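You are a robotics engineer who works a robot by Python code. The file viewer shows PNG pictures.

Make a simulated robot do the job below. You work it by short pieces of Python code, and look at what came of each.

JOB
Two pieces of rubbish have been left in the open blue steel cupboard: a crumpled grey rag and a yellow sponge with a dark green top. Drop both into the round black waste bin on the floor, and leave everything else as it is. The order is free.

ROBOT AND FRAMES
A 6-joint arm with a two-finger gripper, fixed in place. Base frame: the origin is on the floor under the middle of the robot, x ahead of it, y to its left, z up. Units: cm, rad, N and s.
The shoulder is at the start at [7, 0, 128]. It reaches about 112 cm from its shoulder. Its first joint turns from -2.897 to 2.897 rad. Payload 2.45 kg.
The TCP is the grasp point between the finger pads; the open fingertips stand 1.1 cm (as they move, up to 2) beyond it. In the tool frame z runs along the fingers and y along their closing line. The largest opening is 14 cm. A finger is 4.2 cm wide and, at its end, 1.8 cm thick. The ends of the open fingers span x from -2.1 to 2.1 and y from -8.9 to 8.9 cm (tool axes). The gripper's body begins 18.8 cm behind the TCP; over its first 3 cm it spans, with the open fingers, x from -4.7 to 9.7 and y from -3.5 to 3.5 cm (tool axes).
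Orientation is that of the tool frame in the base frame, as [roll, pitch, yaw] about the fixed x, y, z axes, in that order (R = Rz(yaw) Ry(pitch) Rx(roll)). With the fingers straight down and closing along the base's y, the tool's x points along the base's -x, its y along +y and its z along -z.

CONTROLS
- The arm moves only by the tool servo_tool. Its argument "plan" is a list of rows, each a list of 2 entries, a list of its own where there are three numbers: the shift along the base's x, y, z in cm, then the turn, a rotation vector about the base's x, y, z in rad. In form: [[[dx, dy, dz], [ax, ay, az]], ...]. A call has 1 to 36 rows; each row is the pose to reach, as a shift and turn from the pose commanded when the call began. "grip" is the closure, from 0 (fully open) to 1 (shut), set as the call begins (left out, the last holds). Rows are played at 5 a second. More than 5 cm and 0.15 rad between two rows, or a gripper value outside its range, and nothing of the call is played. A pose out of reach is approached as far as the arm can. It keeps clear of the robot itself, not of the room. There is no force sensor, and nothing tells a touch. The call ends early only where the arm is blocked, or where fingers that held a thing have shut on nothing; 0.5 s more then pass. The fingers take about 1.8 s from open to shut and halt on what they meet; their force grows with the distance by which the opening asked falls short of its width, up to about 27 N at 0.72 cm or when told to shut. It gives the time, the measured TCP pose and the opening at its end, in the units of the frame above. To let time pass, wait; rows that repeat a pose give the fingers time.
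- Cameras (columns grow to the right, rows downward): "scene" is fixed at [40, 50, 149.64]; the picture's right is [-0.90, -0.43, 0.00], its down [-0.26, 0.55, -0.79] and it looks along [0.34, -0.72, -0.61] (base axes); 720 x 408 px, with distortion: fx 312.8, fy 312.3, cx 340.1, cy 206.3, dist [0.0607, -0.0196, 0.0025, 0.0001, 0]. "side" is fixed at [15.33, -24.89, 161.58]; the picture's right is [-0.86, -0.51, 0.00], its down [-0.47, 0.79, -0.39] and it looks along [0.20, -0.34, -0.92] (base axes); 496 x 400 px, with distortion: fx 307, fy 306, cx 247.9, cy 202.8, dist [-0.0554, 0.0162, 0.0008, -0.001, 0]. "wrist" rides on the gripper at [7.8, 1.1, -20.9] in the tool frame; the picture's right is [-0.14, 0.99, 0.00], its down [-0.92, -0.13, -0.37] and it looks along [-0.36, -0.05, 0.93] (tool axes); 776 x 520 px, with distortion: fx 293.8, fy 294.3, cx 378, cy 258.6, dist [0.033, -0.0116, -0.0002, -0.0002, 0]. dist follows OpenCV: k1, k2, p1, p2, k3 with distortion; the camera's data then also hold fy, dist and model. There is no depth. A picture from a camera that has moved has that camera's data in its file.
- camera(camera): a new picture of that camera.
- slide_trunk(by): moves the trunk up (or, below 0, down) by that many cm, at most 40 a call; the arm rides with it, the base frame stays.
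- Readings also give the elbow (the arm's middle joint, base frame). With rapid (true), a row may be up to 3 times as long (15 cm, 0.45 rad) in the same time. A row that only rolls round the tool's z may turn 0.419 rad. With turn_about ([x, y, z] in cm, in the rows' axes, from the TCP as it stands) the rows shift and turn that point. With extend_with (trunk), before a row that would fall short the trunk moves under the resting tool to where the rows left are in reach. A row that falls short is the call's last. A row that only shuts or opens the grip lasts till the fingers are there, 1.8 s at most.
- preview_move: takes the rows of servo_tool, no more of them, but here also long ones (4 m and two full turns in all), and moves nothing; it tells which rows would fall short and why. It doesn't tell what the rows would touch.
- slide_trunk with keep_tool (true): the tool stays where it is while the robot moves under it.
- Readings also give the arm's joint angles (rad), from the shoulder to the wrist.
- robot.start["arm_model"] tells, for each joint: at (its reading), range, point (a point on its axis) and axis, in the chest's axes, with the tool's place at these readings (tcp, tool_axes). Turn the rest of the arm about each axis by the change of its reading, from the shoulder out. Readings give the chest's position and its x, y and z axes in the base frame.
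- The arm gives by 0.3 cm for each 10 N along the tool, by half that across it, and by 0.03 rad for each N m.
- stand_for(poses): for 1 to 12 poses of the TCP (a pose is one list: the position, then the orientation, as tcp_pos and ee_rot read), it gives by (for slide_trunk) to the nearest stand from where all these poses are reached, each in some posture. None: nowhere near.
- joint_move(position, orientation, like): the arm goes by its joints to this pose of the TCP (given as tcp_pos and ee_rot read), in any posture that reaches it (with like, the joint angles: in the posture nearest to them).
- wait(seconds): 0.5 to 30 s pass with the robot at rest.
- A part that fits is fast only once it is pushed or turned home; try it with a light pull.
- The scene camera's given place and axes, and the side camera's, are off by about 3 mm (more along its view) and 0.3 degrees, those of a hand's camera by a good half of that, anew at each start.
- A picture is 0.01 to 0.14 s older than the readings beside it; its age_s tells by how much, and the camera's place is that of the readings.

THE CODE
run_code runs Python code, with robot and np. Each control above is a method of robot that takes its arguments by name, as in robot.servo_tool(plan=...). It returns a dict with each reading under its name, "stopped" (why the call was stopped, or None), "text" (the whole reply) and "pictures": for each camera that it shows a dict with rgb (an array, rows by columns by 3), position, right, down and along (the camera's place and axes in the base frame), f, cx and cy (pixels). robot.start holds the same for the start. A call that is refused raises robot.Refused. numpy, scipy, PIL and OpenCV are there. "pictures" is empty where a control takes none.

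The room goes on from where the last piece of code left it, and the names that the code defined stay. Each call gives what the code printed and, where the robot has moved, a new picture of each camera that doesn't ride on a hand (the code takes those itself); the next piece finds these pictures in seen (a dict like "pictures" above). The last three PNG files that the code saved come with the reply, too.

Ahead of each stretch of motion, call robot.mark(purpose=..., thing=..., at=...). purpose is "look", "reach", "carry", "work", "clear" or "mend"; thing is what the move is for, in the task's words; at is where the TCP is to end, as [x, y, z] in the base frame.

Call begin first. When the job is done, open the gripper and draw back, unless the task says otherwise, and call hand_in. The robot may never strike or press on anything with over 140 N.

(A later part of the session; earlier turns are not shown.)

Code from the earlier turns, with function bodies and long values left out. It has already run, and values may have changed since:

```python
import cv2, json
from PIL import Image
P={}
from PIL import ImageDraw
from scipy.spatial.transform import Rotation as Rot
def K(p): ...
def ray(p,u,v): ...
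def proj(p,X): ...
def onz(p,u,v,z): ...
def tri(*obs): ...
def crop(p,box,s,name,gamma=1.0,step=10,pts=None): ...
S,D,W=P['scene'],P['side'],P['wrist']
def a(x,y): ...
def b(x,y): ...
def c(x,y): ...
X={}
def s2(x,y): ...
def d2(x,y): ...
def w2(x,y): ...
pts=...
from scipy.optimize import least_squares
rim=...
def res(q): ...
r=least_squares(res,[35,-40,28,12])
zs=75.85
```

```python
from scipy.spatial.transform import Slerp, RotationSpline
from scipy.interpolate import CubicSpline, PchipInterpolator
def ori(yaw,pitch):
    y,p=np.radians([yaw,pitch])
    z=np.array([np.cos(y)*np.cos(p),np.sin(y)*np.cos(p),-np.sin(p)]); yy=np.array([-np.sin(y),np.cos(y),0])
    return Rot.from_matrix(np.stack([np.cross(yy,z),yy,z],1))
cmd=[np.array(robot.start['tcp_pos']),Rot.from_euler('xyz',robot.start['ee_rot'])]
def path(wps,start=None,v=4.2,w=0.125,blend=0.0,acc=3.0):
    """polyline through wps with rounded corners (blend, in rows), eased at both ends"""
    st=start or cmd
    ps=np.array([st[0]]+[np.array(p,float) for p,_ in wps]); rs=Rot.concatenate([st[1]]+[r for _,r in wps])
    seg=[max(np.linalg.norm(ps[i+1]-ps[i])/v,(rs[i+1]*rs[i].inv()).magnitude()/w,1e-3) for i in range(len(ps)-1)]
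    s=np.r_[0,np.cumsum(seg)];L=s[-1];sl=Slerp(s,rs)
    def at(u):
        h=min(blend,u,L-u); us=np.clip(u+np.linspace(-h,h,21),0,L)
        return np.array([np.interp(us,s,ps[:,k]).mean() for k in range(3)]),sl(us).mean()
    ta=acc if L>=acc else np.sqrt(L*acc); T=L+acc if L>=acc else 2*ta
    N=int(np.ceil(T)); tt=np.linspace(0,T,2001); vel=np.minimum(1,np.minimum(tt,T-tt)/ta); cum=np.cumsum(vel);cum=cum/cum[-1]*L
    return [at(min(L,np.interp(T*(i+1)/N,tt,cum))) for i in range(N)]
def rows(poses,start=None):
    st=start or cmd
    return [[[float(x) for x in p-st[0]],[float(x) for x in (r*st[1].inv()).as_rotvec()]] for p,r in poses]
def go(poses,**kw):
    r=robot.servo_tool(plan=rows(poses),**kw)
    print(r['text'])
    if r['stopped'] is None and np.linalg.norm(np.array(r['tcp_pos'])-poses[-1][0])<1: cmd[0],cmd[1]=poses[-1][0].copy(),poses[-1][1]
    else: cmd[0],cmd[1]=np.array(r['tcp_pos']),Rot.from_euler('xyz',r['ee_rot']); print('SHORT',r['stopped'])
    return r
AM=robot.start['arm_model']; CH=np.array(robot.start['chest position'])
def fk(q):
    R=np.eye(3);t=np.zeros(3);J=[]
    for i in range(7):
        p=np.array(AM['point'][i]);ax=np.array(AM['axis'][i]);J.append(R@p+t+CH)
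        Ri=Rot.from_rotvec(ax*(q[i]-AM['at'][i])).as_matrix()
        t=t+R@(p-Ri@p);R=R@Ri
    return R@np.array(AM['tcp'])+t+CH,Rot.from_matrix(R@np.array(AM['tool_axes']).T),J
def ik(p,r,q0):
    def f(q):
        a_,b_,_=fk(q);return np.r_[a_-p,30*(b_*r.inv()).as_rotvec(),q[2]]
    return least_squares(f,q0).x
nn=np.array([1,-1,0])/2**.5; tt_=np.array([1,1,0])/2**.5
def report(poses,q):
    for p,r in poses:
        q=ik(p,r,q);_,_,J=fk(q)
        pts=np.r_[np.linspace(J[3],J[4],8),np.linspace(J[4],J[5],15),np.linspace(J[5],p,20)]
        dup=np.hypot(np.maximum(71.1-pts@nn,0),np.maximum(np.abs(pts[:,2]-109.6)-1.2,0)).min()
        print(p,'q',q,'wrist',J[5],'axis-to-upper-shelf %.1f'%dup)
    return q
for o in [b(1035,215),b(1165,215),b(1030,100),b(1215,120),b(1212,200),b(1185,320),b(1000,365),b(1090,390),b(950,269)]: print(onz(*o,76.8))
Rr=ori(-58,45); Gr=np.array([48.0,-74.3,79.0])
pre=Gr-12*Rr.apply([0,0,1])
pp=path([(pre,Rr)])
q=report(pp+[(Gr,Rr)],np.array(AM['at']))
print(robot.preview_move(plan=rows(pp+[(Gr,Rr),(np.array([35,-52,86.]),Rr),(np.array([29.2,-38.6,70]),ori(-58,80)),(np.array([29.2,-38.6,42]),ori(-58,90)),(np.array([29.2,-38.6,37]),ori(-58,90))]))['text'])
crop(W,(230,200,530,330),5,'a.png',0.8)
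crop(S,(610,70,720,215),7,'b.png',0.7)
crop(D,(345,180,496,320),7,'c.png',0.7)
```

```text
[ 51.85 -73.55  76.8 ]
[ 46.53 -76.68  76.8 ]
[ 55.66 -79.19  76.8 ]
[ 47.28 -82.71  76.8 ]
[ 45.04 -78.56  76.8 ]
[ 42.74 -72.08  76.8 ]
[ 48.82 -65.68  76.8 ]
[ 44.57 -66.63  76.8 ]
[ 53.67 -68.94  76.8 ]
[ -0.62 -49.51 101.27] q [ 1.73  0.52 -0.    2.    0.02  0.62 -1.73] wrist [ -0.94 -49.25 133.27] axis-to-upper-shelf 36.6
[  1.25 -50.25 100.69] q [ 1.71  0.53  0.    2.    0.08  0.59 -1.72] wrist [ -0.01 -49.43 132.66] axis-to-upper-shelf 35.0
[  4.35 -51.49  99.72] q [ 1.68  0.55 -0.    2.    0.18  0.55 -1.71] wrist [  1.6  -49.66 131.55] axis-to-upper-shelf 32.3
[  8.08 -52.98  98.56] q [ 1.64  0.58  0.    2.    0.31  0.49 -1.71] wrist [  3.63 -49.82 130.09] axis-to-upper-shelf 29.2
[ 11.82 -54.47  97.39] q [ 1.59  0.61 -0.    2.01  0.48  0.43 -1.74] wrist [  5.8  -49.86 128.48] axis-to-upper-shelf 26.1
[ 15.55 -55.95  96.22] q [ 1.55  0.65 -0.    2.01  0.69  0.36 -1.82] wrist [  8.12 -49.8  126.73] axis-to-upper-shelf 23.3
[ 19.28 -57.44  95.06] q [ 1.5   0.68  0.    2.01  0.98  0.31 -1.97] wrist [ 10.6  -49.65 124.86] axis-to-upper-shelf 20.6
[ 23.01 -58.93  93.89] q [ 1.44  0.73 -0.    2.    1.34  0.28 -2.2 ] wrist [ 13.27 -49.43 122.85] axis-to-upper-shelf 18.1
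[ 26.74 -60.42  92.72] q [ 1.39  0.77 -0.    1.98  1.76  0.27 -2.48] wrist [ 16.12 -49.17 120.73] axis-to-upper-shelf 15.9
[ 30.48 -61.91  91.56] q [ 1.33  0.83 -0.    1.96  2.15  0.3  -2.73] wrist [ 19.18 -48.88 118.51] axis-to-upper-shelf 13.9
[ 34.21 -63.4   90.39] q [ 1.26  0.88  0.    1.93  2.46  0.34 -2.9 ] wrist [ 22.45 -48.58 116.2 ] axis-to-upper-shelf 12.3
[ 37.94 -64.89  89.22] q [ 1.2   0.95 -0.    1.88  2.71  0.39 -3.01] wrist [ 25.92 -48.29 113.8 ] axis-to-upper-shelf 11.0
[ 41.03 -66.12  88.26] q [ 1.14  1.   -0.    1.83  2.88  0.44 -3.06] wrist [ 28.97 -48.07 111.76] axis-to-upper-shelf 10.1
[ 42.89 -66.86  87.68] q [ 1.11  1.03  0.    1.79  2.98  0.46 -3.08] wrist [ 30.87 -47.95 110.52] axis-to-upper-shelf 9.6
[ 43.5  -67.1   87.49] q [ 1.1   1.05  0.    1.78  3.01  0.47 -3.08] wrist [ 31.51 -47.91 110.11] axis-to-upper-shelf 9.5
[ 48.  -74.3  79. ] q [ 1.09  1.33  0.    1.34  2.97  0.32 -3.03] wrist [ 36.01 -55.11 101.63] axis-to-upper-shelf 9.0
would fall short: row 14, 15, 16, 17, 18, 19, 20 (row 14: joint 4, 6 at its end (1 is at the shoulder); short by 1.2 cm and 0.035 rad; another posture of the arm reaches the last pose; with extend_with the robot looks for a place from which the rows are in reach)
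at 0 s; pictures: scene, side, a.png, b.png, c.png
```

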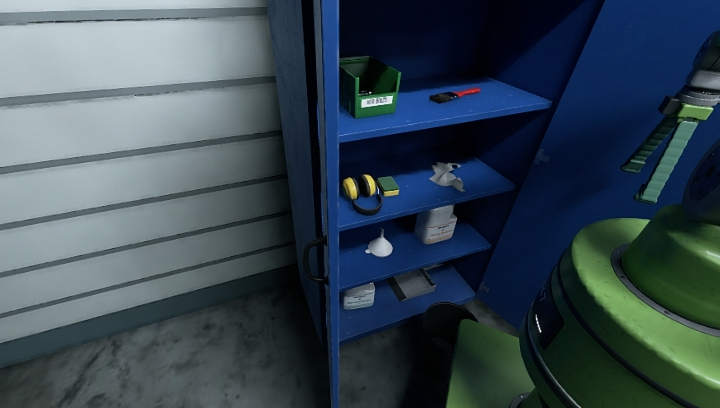

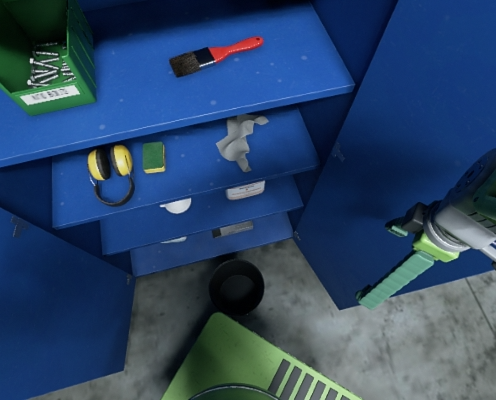

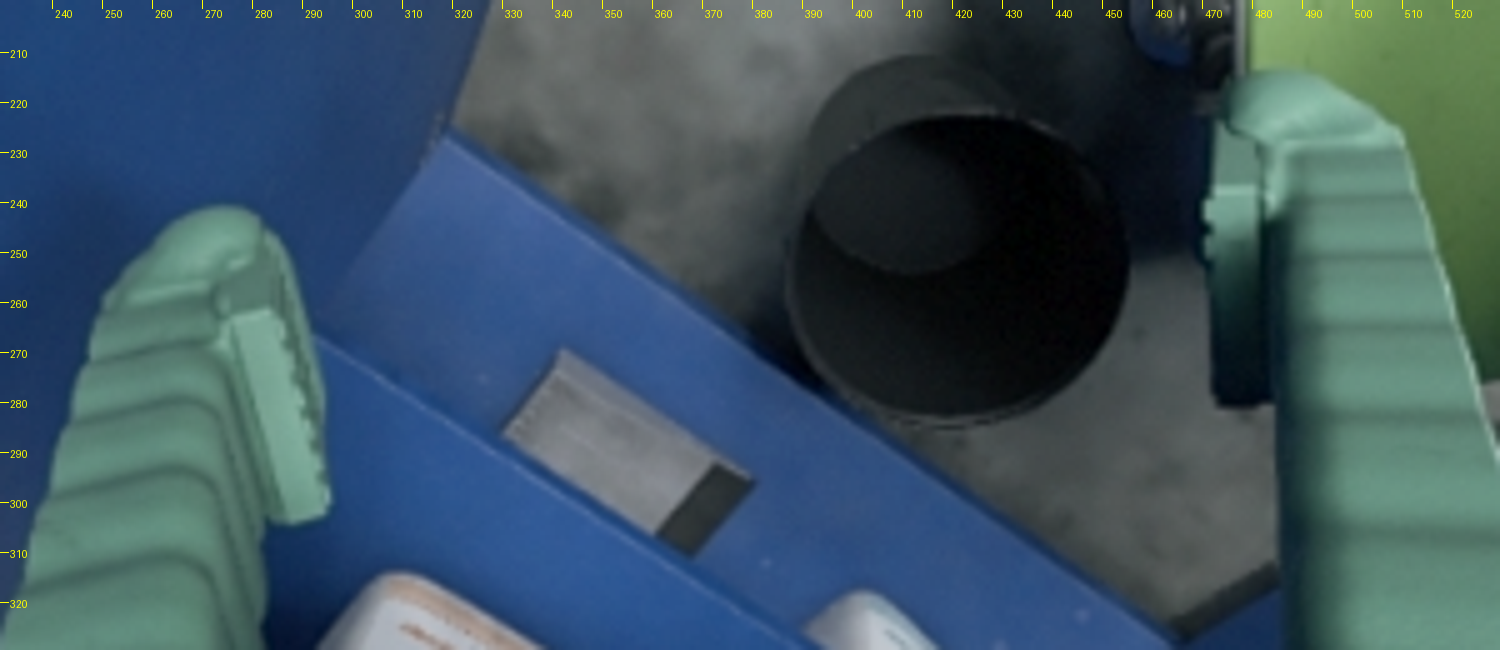

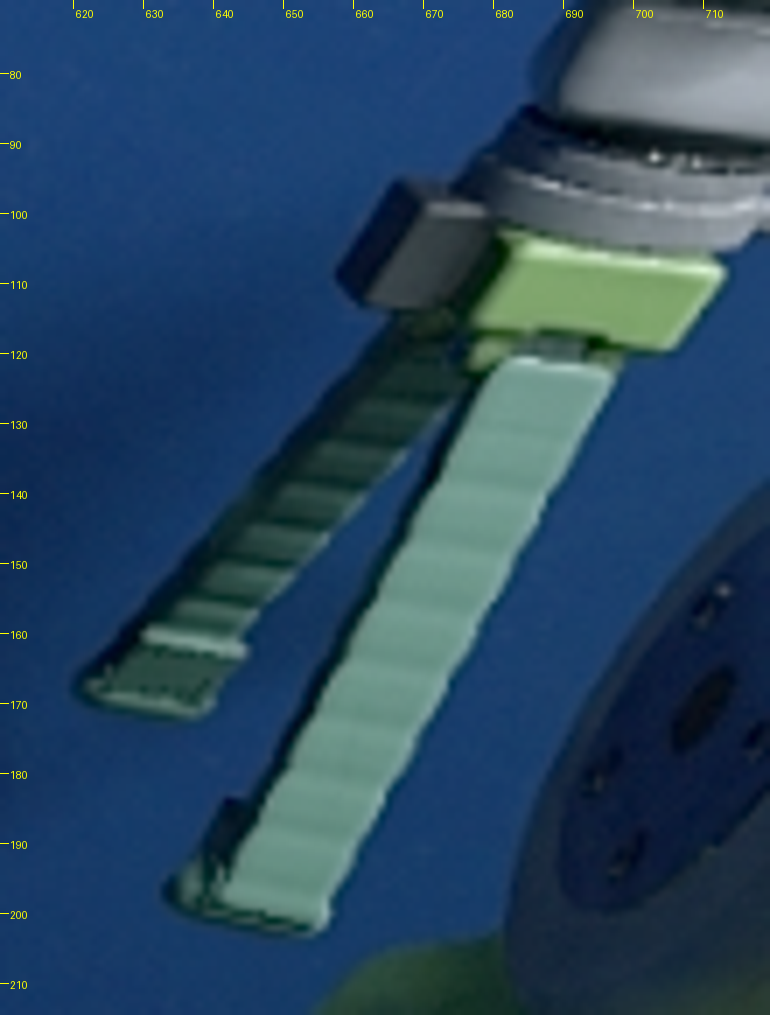

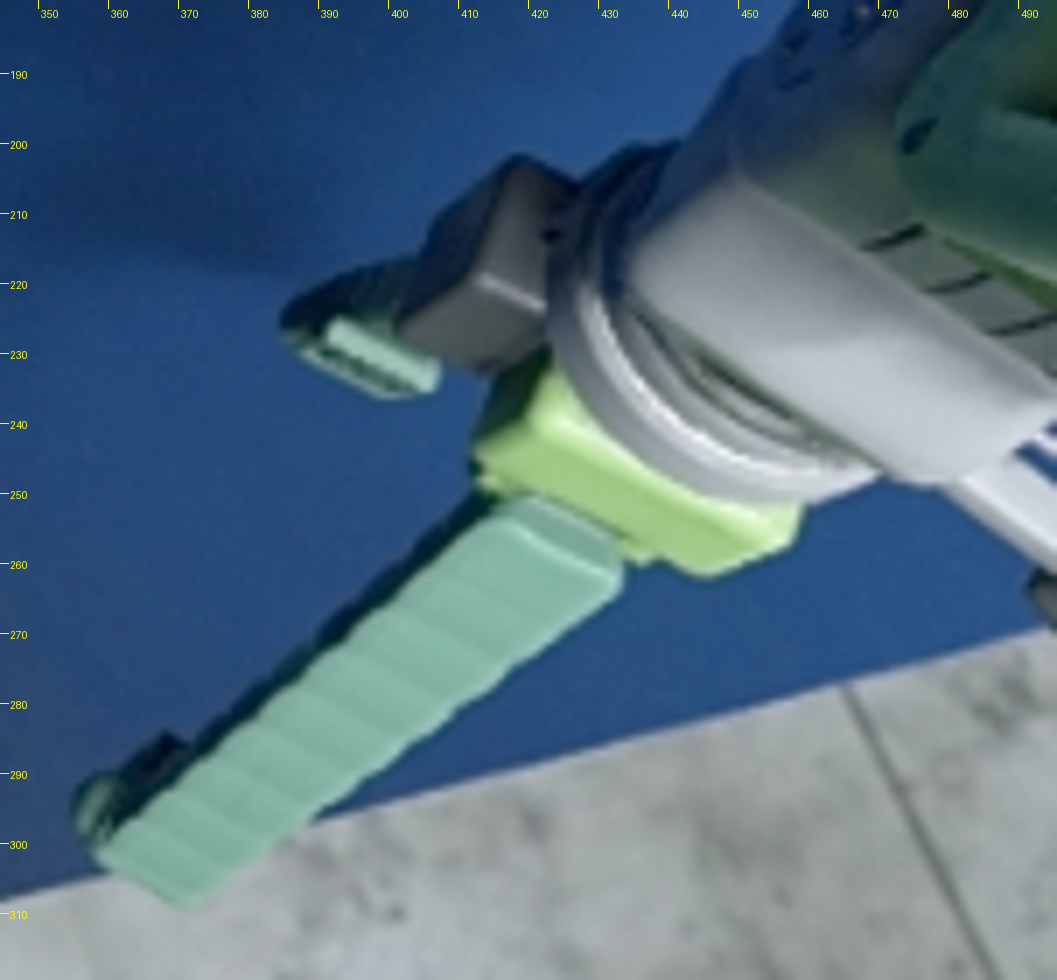

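```python
for z in [48,50,51,52,54]:
    print(z,onz(*w2(957,350),z),onz(*w2(957,100),z),onz(*d2(600,722),z),onz(*d2(470,640),z),onz(*d2(380,700),z),onz(*w2(1150,540),z))
def wpath(wps,q0,q1,start=None,**kw):
    """positions along the polyline, wrist joints changing evenly from q0 to q1"""
    st=start or cmd
    pp=path(wps,start=st,**kw); ps=np.array([st[0]]+[p for p,_ in pp]); s=np.cumsum(np.linalg.norm(np.diff(ps,axis=0),axis=1)); s/=s[-1]
    out=[]
    for p,u in zip(ps[1:],s):
        q=q0+(q1-q0)*u
        def f(x):
            q[[0,1,3]]=x; return fk(q)[0]-p
        f(least_squares(f,q[[0,1,3]].copy()).x); out.append((p,fk(q)[1]))
    out[-1]=pp[-1]
    return out
def steps(poses,start=None):
    l=[tuple(start or cmd)]+list(poses)
    return max(np.linalg.norm(l[i+1][0]-l[i][0]) for i in range(len(poses))),max((l[i+1][1]*l[i][1].inv()).magnitude() for i in range(len(poses)))
Rr=ori(-60,40); Gr=np.array([48.8,-74.6,79.0]); pre=Gr-12*Rr.apply([0,0,1])
q0=np.array(AM['at']); q1=ik(pre,Rr,np.array([1.1,1.05,0,1.8,0,-0.5,0]))
pp=wpath([(pre,Rr)],q0,q1); print(len(pp),steps(pp))
rest=[(Gr,Rr),(np.array([35,-51,86.]),Rr),(np.array([29.2,-38.6,70]),ori(-50,60)),(np.array([29.2,-38.6,42]),ori(-40,75)),(np.array([29.2,-38.6,37]),ori(-40,75)),(np.array([32,-38.6,60]),ori(-45,65)),(np.array([52,-36,86]),ori(-52,45)),(np.array([67.5,-54,79]),ori(-52,40))]
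q=report(pp+rest,q0)
print(robot.preview_move(plan=rows(pp+rest))['text'])
```

```text
48 [  1.91 -25.31  48.  ] [-23.53 -25.16  48.  ] [ -4.3  -25.73  48.  ] [ 21.22 -25.91  48.  ] [29.27 -9.94 48.  ] [30.94  0.33 48.  ]
50 [  1.62 -25.92  50.  ] [-23.14 -25.78  50.  ] [ -3.95 -25.71  50.  ] [ 21.11 -25.89  50.  ] [ 29.02 -10.21  50.  ] [29.87 -0.98 50.  ]
51 [  1.47 -26.23  51.  ] [-22.95 -26.09  51.  ] [ -3.78 -25.71  51.  ] [ 21.06 -25.88  51.  ] [ 28.9  -10.34  51.  ] [29.34 -1.63 51.  ]
52 [  1.32 -26.54  52.  ] [-22.75 -26.4   52.  ] [ -3.6 -25.7  52. ] [ 21.01 -25.87  52.  ] [ 28.78 -10.47  52.  ] [28.8  -2.28 52.  ]
54 [  1.03 -27.16  54.  ] [-22.36 -27.02  54.  ] [ -3.26 -25.68  54.  ] [ 20.9  -25.86  54.  ] [ 28.53 -10.73  54.  ] [27.73 -3.59 54.  ]
16 (np.float64(3.9651324593420747), 0.13510460173185793)
[ -0.68 -49.47 101.29] q [ 1.72  0.52 -0.    2.   -0.    0.62 -1.71] wrist [ -0.63 -49.21 133.29] axis-to-upper-shelf 36.6
[  1.   -50.12 100.74] q [ 1.69  0.52  0.    2.01 -0.    0.57 -1.65] wrist [  1.16 -48.99 132.72] axis-to-upper-shelf 35.1
[  3.79 -51.18  99.84] q [ 1.63  0.53  0.    2.04 -0.    0.49 -1.54] wrist [  4.   -48.59 131.73] axis-to-upper-shelf 32.6
[  7.32 -52.53  98.69] q [ 1.56  0.55 -0.    2.06 -0.01  0.39 -1.41] wrist [  7.35 -48.06 130.38] axis-to-upper-shelf 29.6
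[ 10.86 -53.89  97.54] q [ 1.5   0.57 -0.    2.07 -0.01  0.3  -1.27] wrist [ 10.47 -47.53 128.9 ] axis-to-upper-shelf 26.7
[ 14.41 -55.24  96.39] q [ 1.44  0.6  -0.    2.08 -0.01  0.2  -1.13] wrist [ 13.36 -47.03 127.3 ] axis-to-upper-shelf 23.9
[ 17.95 -56.6   95.24] q [ 1.38  0.64 -0.    2.08 -0.01  0.1  -1.  ] wrist [ 16.04 -46.58 125.57] axis-to-upper-shelf 21.2
[ 21.5  -57.95  94.09] q [ 1.33  0.68  0.    2.07  0.19 -0.   -1.07] wrist [ 18.55 -46.18 123.7 ] axis-to-upper-shelf 18.8
[ 25.04 -59.31  92.94] q [ 1.28  0.73  0.    2.05 -0.02 -0.1  -0.73] wrist [ 20.9  -45.85 121.67] axis-to-upper-shelf 16.7
[ 28.58 -60.67  91.79] q [ 1.23  0.78 -0.    2.03 -0.02 -0.2  -0.59] wrist [ 23.13 -45.6  119.48] axis-to-upper-shelf 14.8
[ 32.13 -62.02  90.63] q [ 1.19  0.84 -0.    2.   -0.02 -0.3  -0.45] wrist [ 25.25 -45.41 117.11] axis-to-upper-shelf 13.3
[ 35.67 -63.38  89.48] q [ 1.15  0.91 -0.    1.96 -0.02 -0.39 -0.32] wrist [ 27.28 -45.31 114.53] axis-to-upper-shelf 12.2
[ 39.2  -64.72  88.34] q [ 1.11  0.98  0.    1.9  -0.02 -0.49 -0.18] wrist [ 29.24 -45.29 111.73] axis-to-upper-shelf 11.5
[ 41.98 -65.79  87.43] q [ 1.09  1.04  0.    1.85 -0.03 -0.57 -0.08] wrist [ 30.75 -45.33 109.33] axis-to-upper-shelf 11.4
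[ 43.65 -66.43  86.89] q [ 1.07  1.08 -0.    1.82 -0.03 -0.62 -0.01] wrist [ 31.65 -45.39 107.8 ] axis-to-upper-shelf 11.5
[ 44.2  -66.64  86.71] q [ 1.07  1.09 -0.    1.81 -0.03 -0.63  0.01] wrist [ 31.95 -45.41 107.28] axis-to-upper-shelf 11.6
[ 48.8 -74.6  79. ] q [ 1.07  1.36  0.    1.36 -0.03 -0.45  0.02] wrist [ 36.54 -53.37  99.57] axis-to-upper-shelf 10.4
[ 35. -51.  86.] q [ 1.08  1.06  0.    2.31 -0.03 -1.09 -0.01] wrist [ 22.74 -29.77 106.57] axis-to-upper-shelf 23.7
[ 29.2 -38.6  70. ] q [ 1.15  1.32  0.    2.25 -0.17 -0.94 -0.14] wrist [ 18.91 -26.34  97.71] axis-to-upper-shelf 30.8
[ 29.2 -38.6  42. ] q [ 1.13  1.88  0.    1.41 -0.28 -0.4  -0.15] wrist [ 22.85 -33.28  72.91] axis-to-upper-shelf 29.1
[ 29.2 -38.6  37. ] q [ 1.13  2.01  0.    1.21 -0.33 -0.33 -0.1 ] wrist [ 22.85 -33.28  67.91] axis-to-upper-shelf 32.0
[ 32.  -38.6  60. ] q [ 1.08  1.51 -0.    1.97 -0.18 -0.76 -0.14] wrist [ 22.44 -29.04  89.  ] axis-to-upper-shelf 26.6
[ 52 -36  86] q [ 0.53  1.    0.    2.28  0.34 -0.91  0.06] wrist [ 38.07 -18.17 108.63] axis-to-upper-shelf 22.1
[ 67.5 -54.   79. ] q [ 0.65  1.31 -0.    1.51  0.37 -0.57 -0.15] wrist [ 52.41 -34.68  99.57] axis-to-upper-shelf 11.8
every row is in reach
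at 0 s; pictures: scene, side
```

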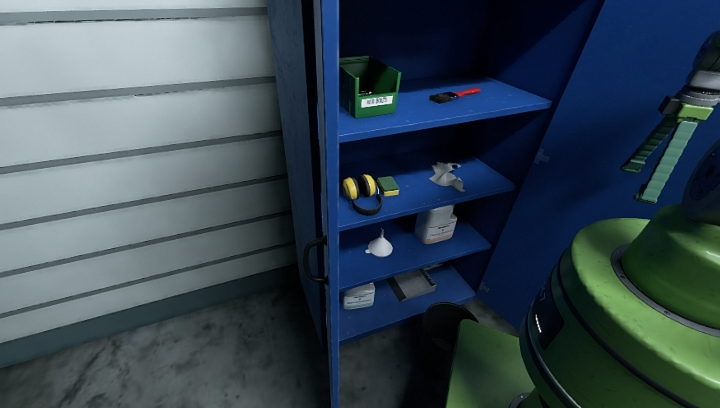

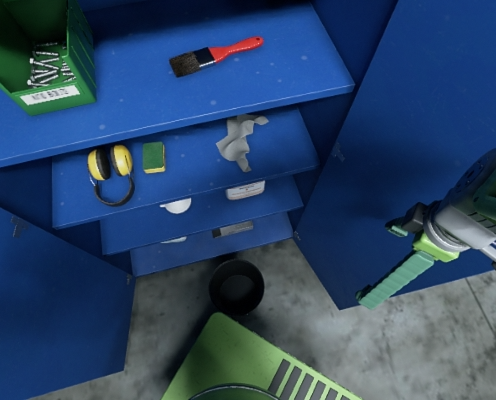

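```python
robot.mark(purpose='reach',thing='crumpled grey rag',at=[float(x) for x in Gr])
r=go(pp,grip=0.0)
def snap(c,name=None,s=2):
    p=robot.camera(camera=c)['pictures'][c]
    if name:
        im=Image.fromarray(np.array(p['rgb']).astype(np.uint8)); im.resize((im.width*s,im.height*s),Image.LANCZOS).save(name)
    return p
W1=snap('wrist','w.png')
```

```text
time_s: 3.9
tcp_pos: [44.31, -66.57, 87.09]
ee_rot: [-3.141, 0.872, 2.095]
finger_gap: 14.02
joint angles: [1.068, 1.086, 0.0, 1.808, -0.026, -0.621, 0.007]
elbow: [25.6, -34.03, 143.91]
joints allow a turn about the tool's z of: [2.967, -2.967]
trunk travel left (down, up): [-9.0, 14.0]
chest position: [4.01, -0.0, 127.94]
chest axes: [[1.0, 0.0, -0.0001], [0.0, 1.0, 0.0], [0.0001, 0.0, 1.0]]
at 4 s; pictures: scene, side, w.png
```

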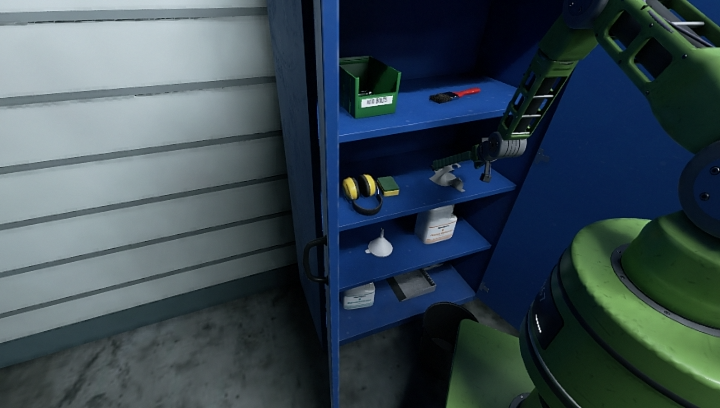

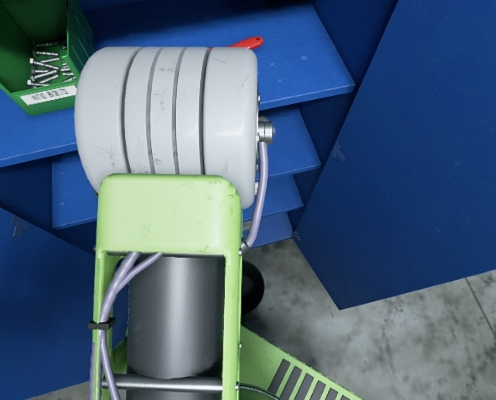

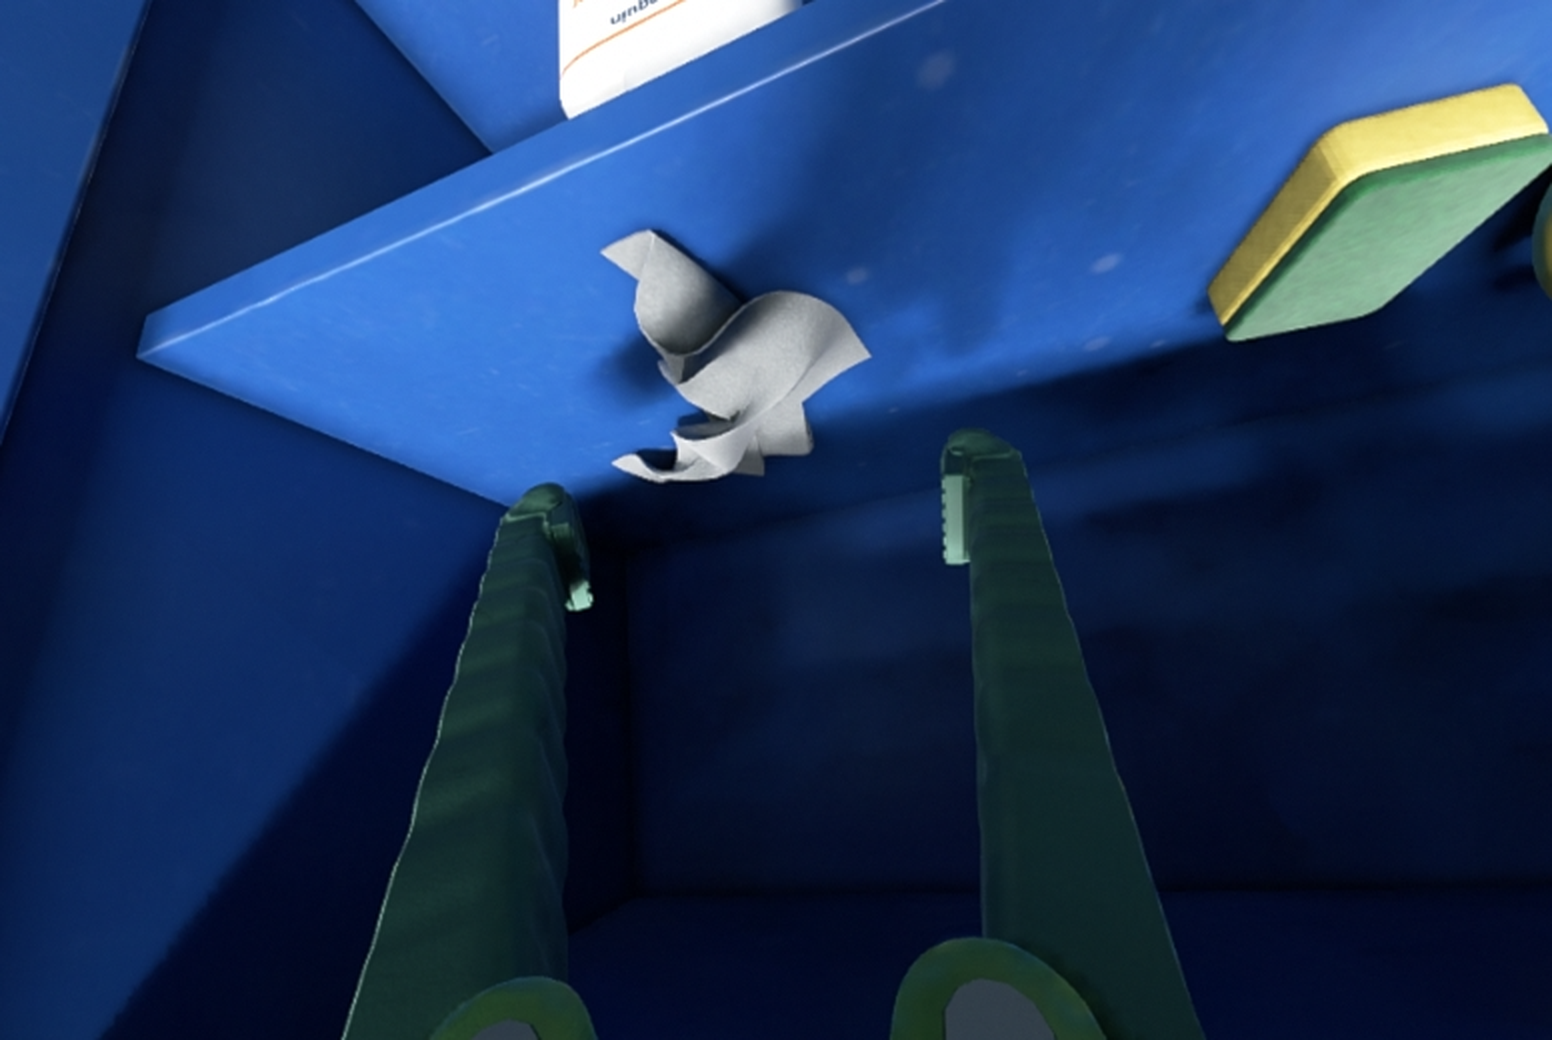

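```python
def w1(x,y): return (W1,x/2-.5,y/2-.5)
print(robot.camera(camera='wrist')['text'], W1['position'])
print('spot1',tri(a(650,324),b(719,353),c(682,579),w1(1104,263)),tri(c(682,579),w1(1104,263)),tri(b(719,353),w1(1104,263)))
print('spot2',tri(a(914,334),b(970,386),c(493,353),w1(857,275)),tri(c(493,353),w1(857,275)),tri(b(970,386),w1(857,275)))
print('spot4',tri(a(936,447),b(920,552),c(745,264),w1(936,69)),tri(c(745,264),w1(936,69)),tri(b(920,552),w1(936,69)))
print('ragleft',tri(a(846,258),b(950,269),c(371,469),w1(872,356)),tri(c(371,469),w1(872,356)))
print('ragfront',tri(a(1171,369),b(1200,457),c(361,92),w1(600,252)),tri(c(361,92),w1(600,252)))
print('ragBR',tri(a(1135,147),b(1324,116),w1(611,463)))
print('ridge',tri(c(152,405),w1(725,418)),tri(c(86,395),w1(720,477)),tri(c(330,232),w1(650,340)))
crop(W1,(280,100,460,255),7,'a.png',1.0,pts=[[48.8,-74.6,75.9],[48.8,-74.6,77.9],[48.8,-74.6,79.9]])
S1=seen['scene']
crop(S1,(415,90,555,215),8,'b.png',0.7,pts=[r['tcp_pos']])
print(fk(np.array(r['joint angles']))[0])
```

```text
taken [ 34.75 -48.13  94.49]
spot1 (array([ 61.18, -60.72,  75.78]), array([0.45, 0.59, 0.1 , 0.32])) (array([ 60.3 , -60.64,  76.32]), array([0.03, 0.03])) (array([ 60.67, -60.39,  76.09]), array([0.4, 0.4]))
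spot2 (array([ 49.97, -65.02,  75.88]), array([0.43, 0.51, 0.18, 0.23])) (array([ 49.76, -65.12,  75.95]), array([0.07, 0.07])) (array([ 49.18, -64.12,  76.96]), array([0.22, 0.22]))
spot4 (array([ 47.28, -56.63,  75.83]), array([0.41, 0.5 , 0.11, 0.26])) (array([ 47.01, -56.71,  76.01]), array([0.08, 0.08])) (array([ 46.67, -56.13,  76.69]), array([0.33, 0.33]))
ragleft (array([ 54.19, -69.81,  76.13]), array([0.43, 0.48, 0.15, 0.26])) (array([ 53.86, -69.81,  76.31]), array([0.07, 0.07]))
ragfront (array([ 38.88, -67.03,  75.96]), array([0.48, 0.44, 0.26, 0.3 ])) (array([ 38.67, -67.13,  76.02]), array([0.19, 0.19]))
ragBR (array([ 43.31, -86.23,  76.31]), array([0.51, 0.33, 0.23]))
ridge (array([ 46.93, -74.64,  78.58]), array([0.06, 0.06])) (array([ 46.31, -76.31,  80.23]), array([1.3, 1.3])) (array([ 40.7, -67.9,  79.1]), array([0.28, 0.28]))
[ 44.24 -66.7   86.87]
at 4 s; pictures: a.png, b.png
```

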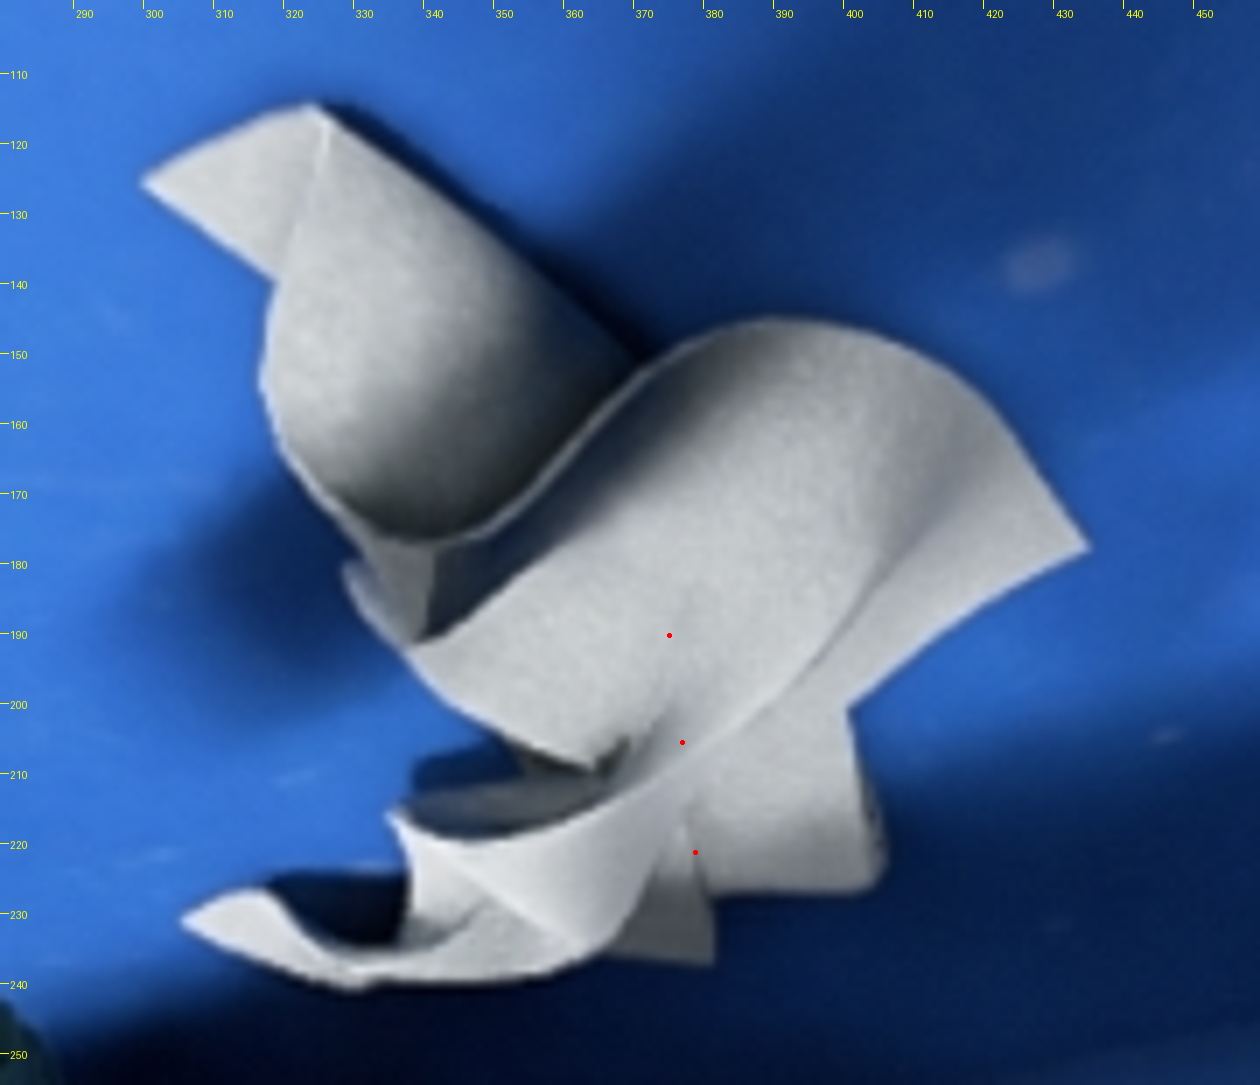

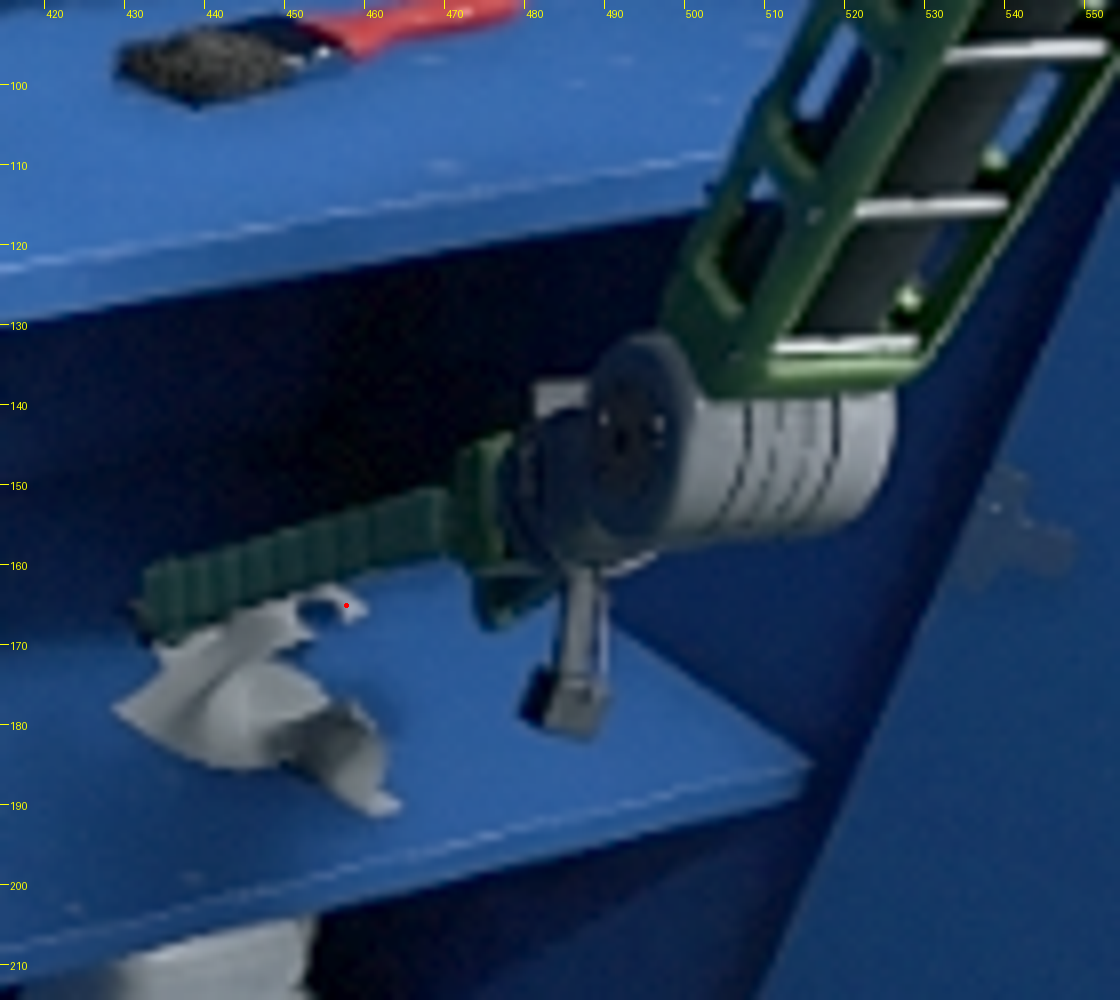

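```python
cmd[0]=np.array(r['tcp_pos'])
Gr=np.array([48.3,-74.6,79.2])
robot.mark(purpose='reach',thing='crumpled grey rag',at=[float(x) for x in Gr])
r=go(path([(Gr,Rr)],v=3.2))
W2=snap('wrist','w.png')
if r['stopped'] is None and abs(r['tcp_pos'][2]-79.2)<0.35:
    r=go([(Gr,Rr)],grip=1.0)
    W3=snap('wrist','w2.png')
```

```text
time_s: 5.5
tcp_pos: [48.26, -74.77, 78.8]
ee_rot: [-3.141, 0.868, 2.095]
finger_gap: 14.02
joint angles: [1.073, 1.358, 0.0, 1.358, -0.049, -0.445, 0.024]
elbow: [26.66, -36.3, 132.72]
joints allow a turn about the tool's z of: [2.967, -2.967]
trunk travel left (down, up): [-9.0, 14.0]
chest position: [4.01, -0.01, 127.94]
chest axes: [[1.0, 0.0, -0.0001], [0.0, 1.0, 0.0001], [0.0001, -0.0001, 1.0]]
at 6 s; pictures: scene, side, w.png
```

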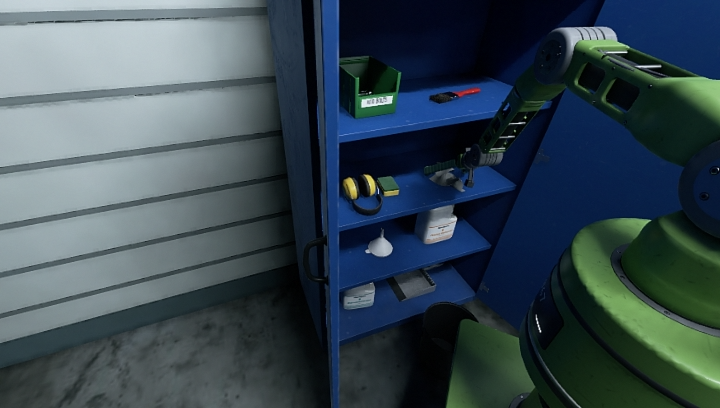

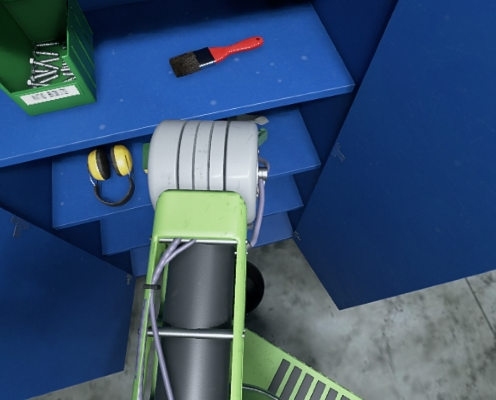

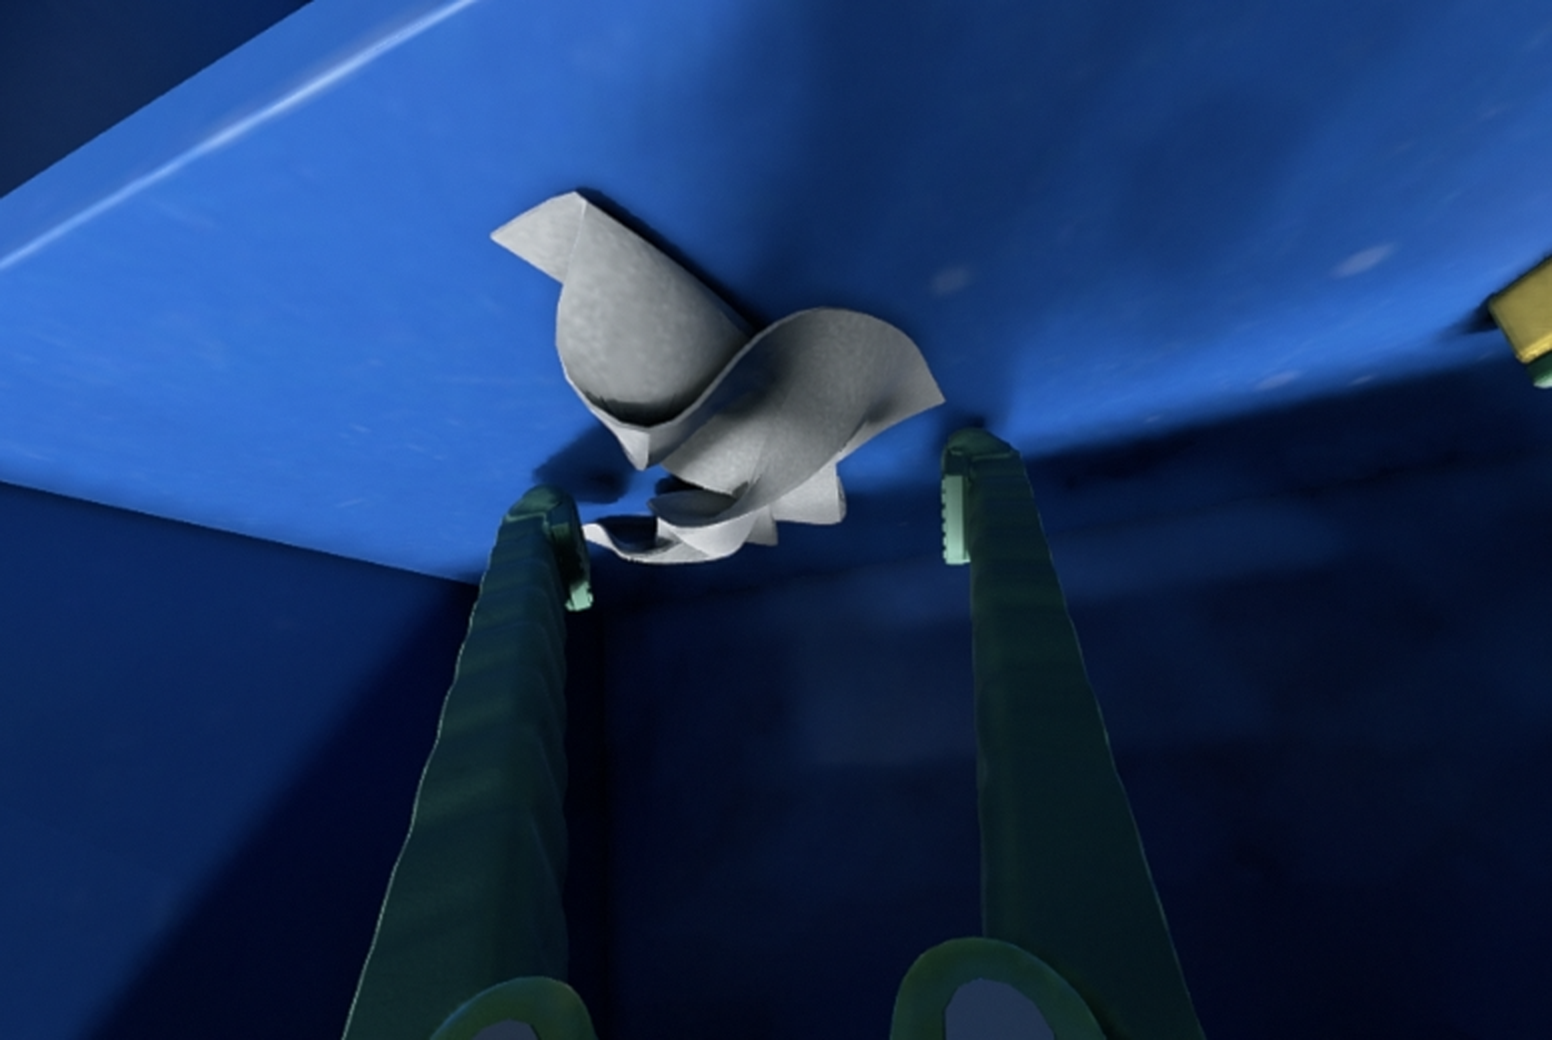

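```python
cmd[0]=np.array([48.2,-74.7,78.82])
r=go([(cmd[0]+np.array([0,0,0.2*min(1,(i+1)/5)]),Rr) for i in range(11)],grip=1.0)
W3=snap('wrist','w.png')
```

```text
time_s: 12.7
tcp_pos: [48.21, -74.71, 79.04]
ee_rot: [-3.139, 0.87, 2.095]
finger_gap: 0.29
joint angles: [1.073, 1.354, 0.0, 1.365, -0.045, -0.447, 0.023]
elbow: [26.5, -36.53, 132.82]
joints allow a turn about the tool's z of: [2.967, -2.967]
trunk travel left (down, up): [-9.0, 14.0]
chest position: [4.0, 0.01, 127.94]
chest axes: [[1.0, 0.0, 0.0], [0.0, 1.0, -0.0001], [0.0, 0.0001, 1.0]]
at 13 s; pictures: scene, side, w.png
```

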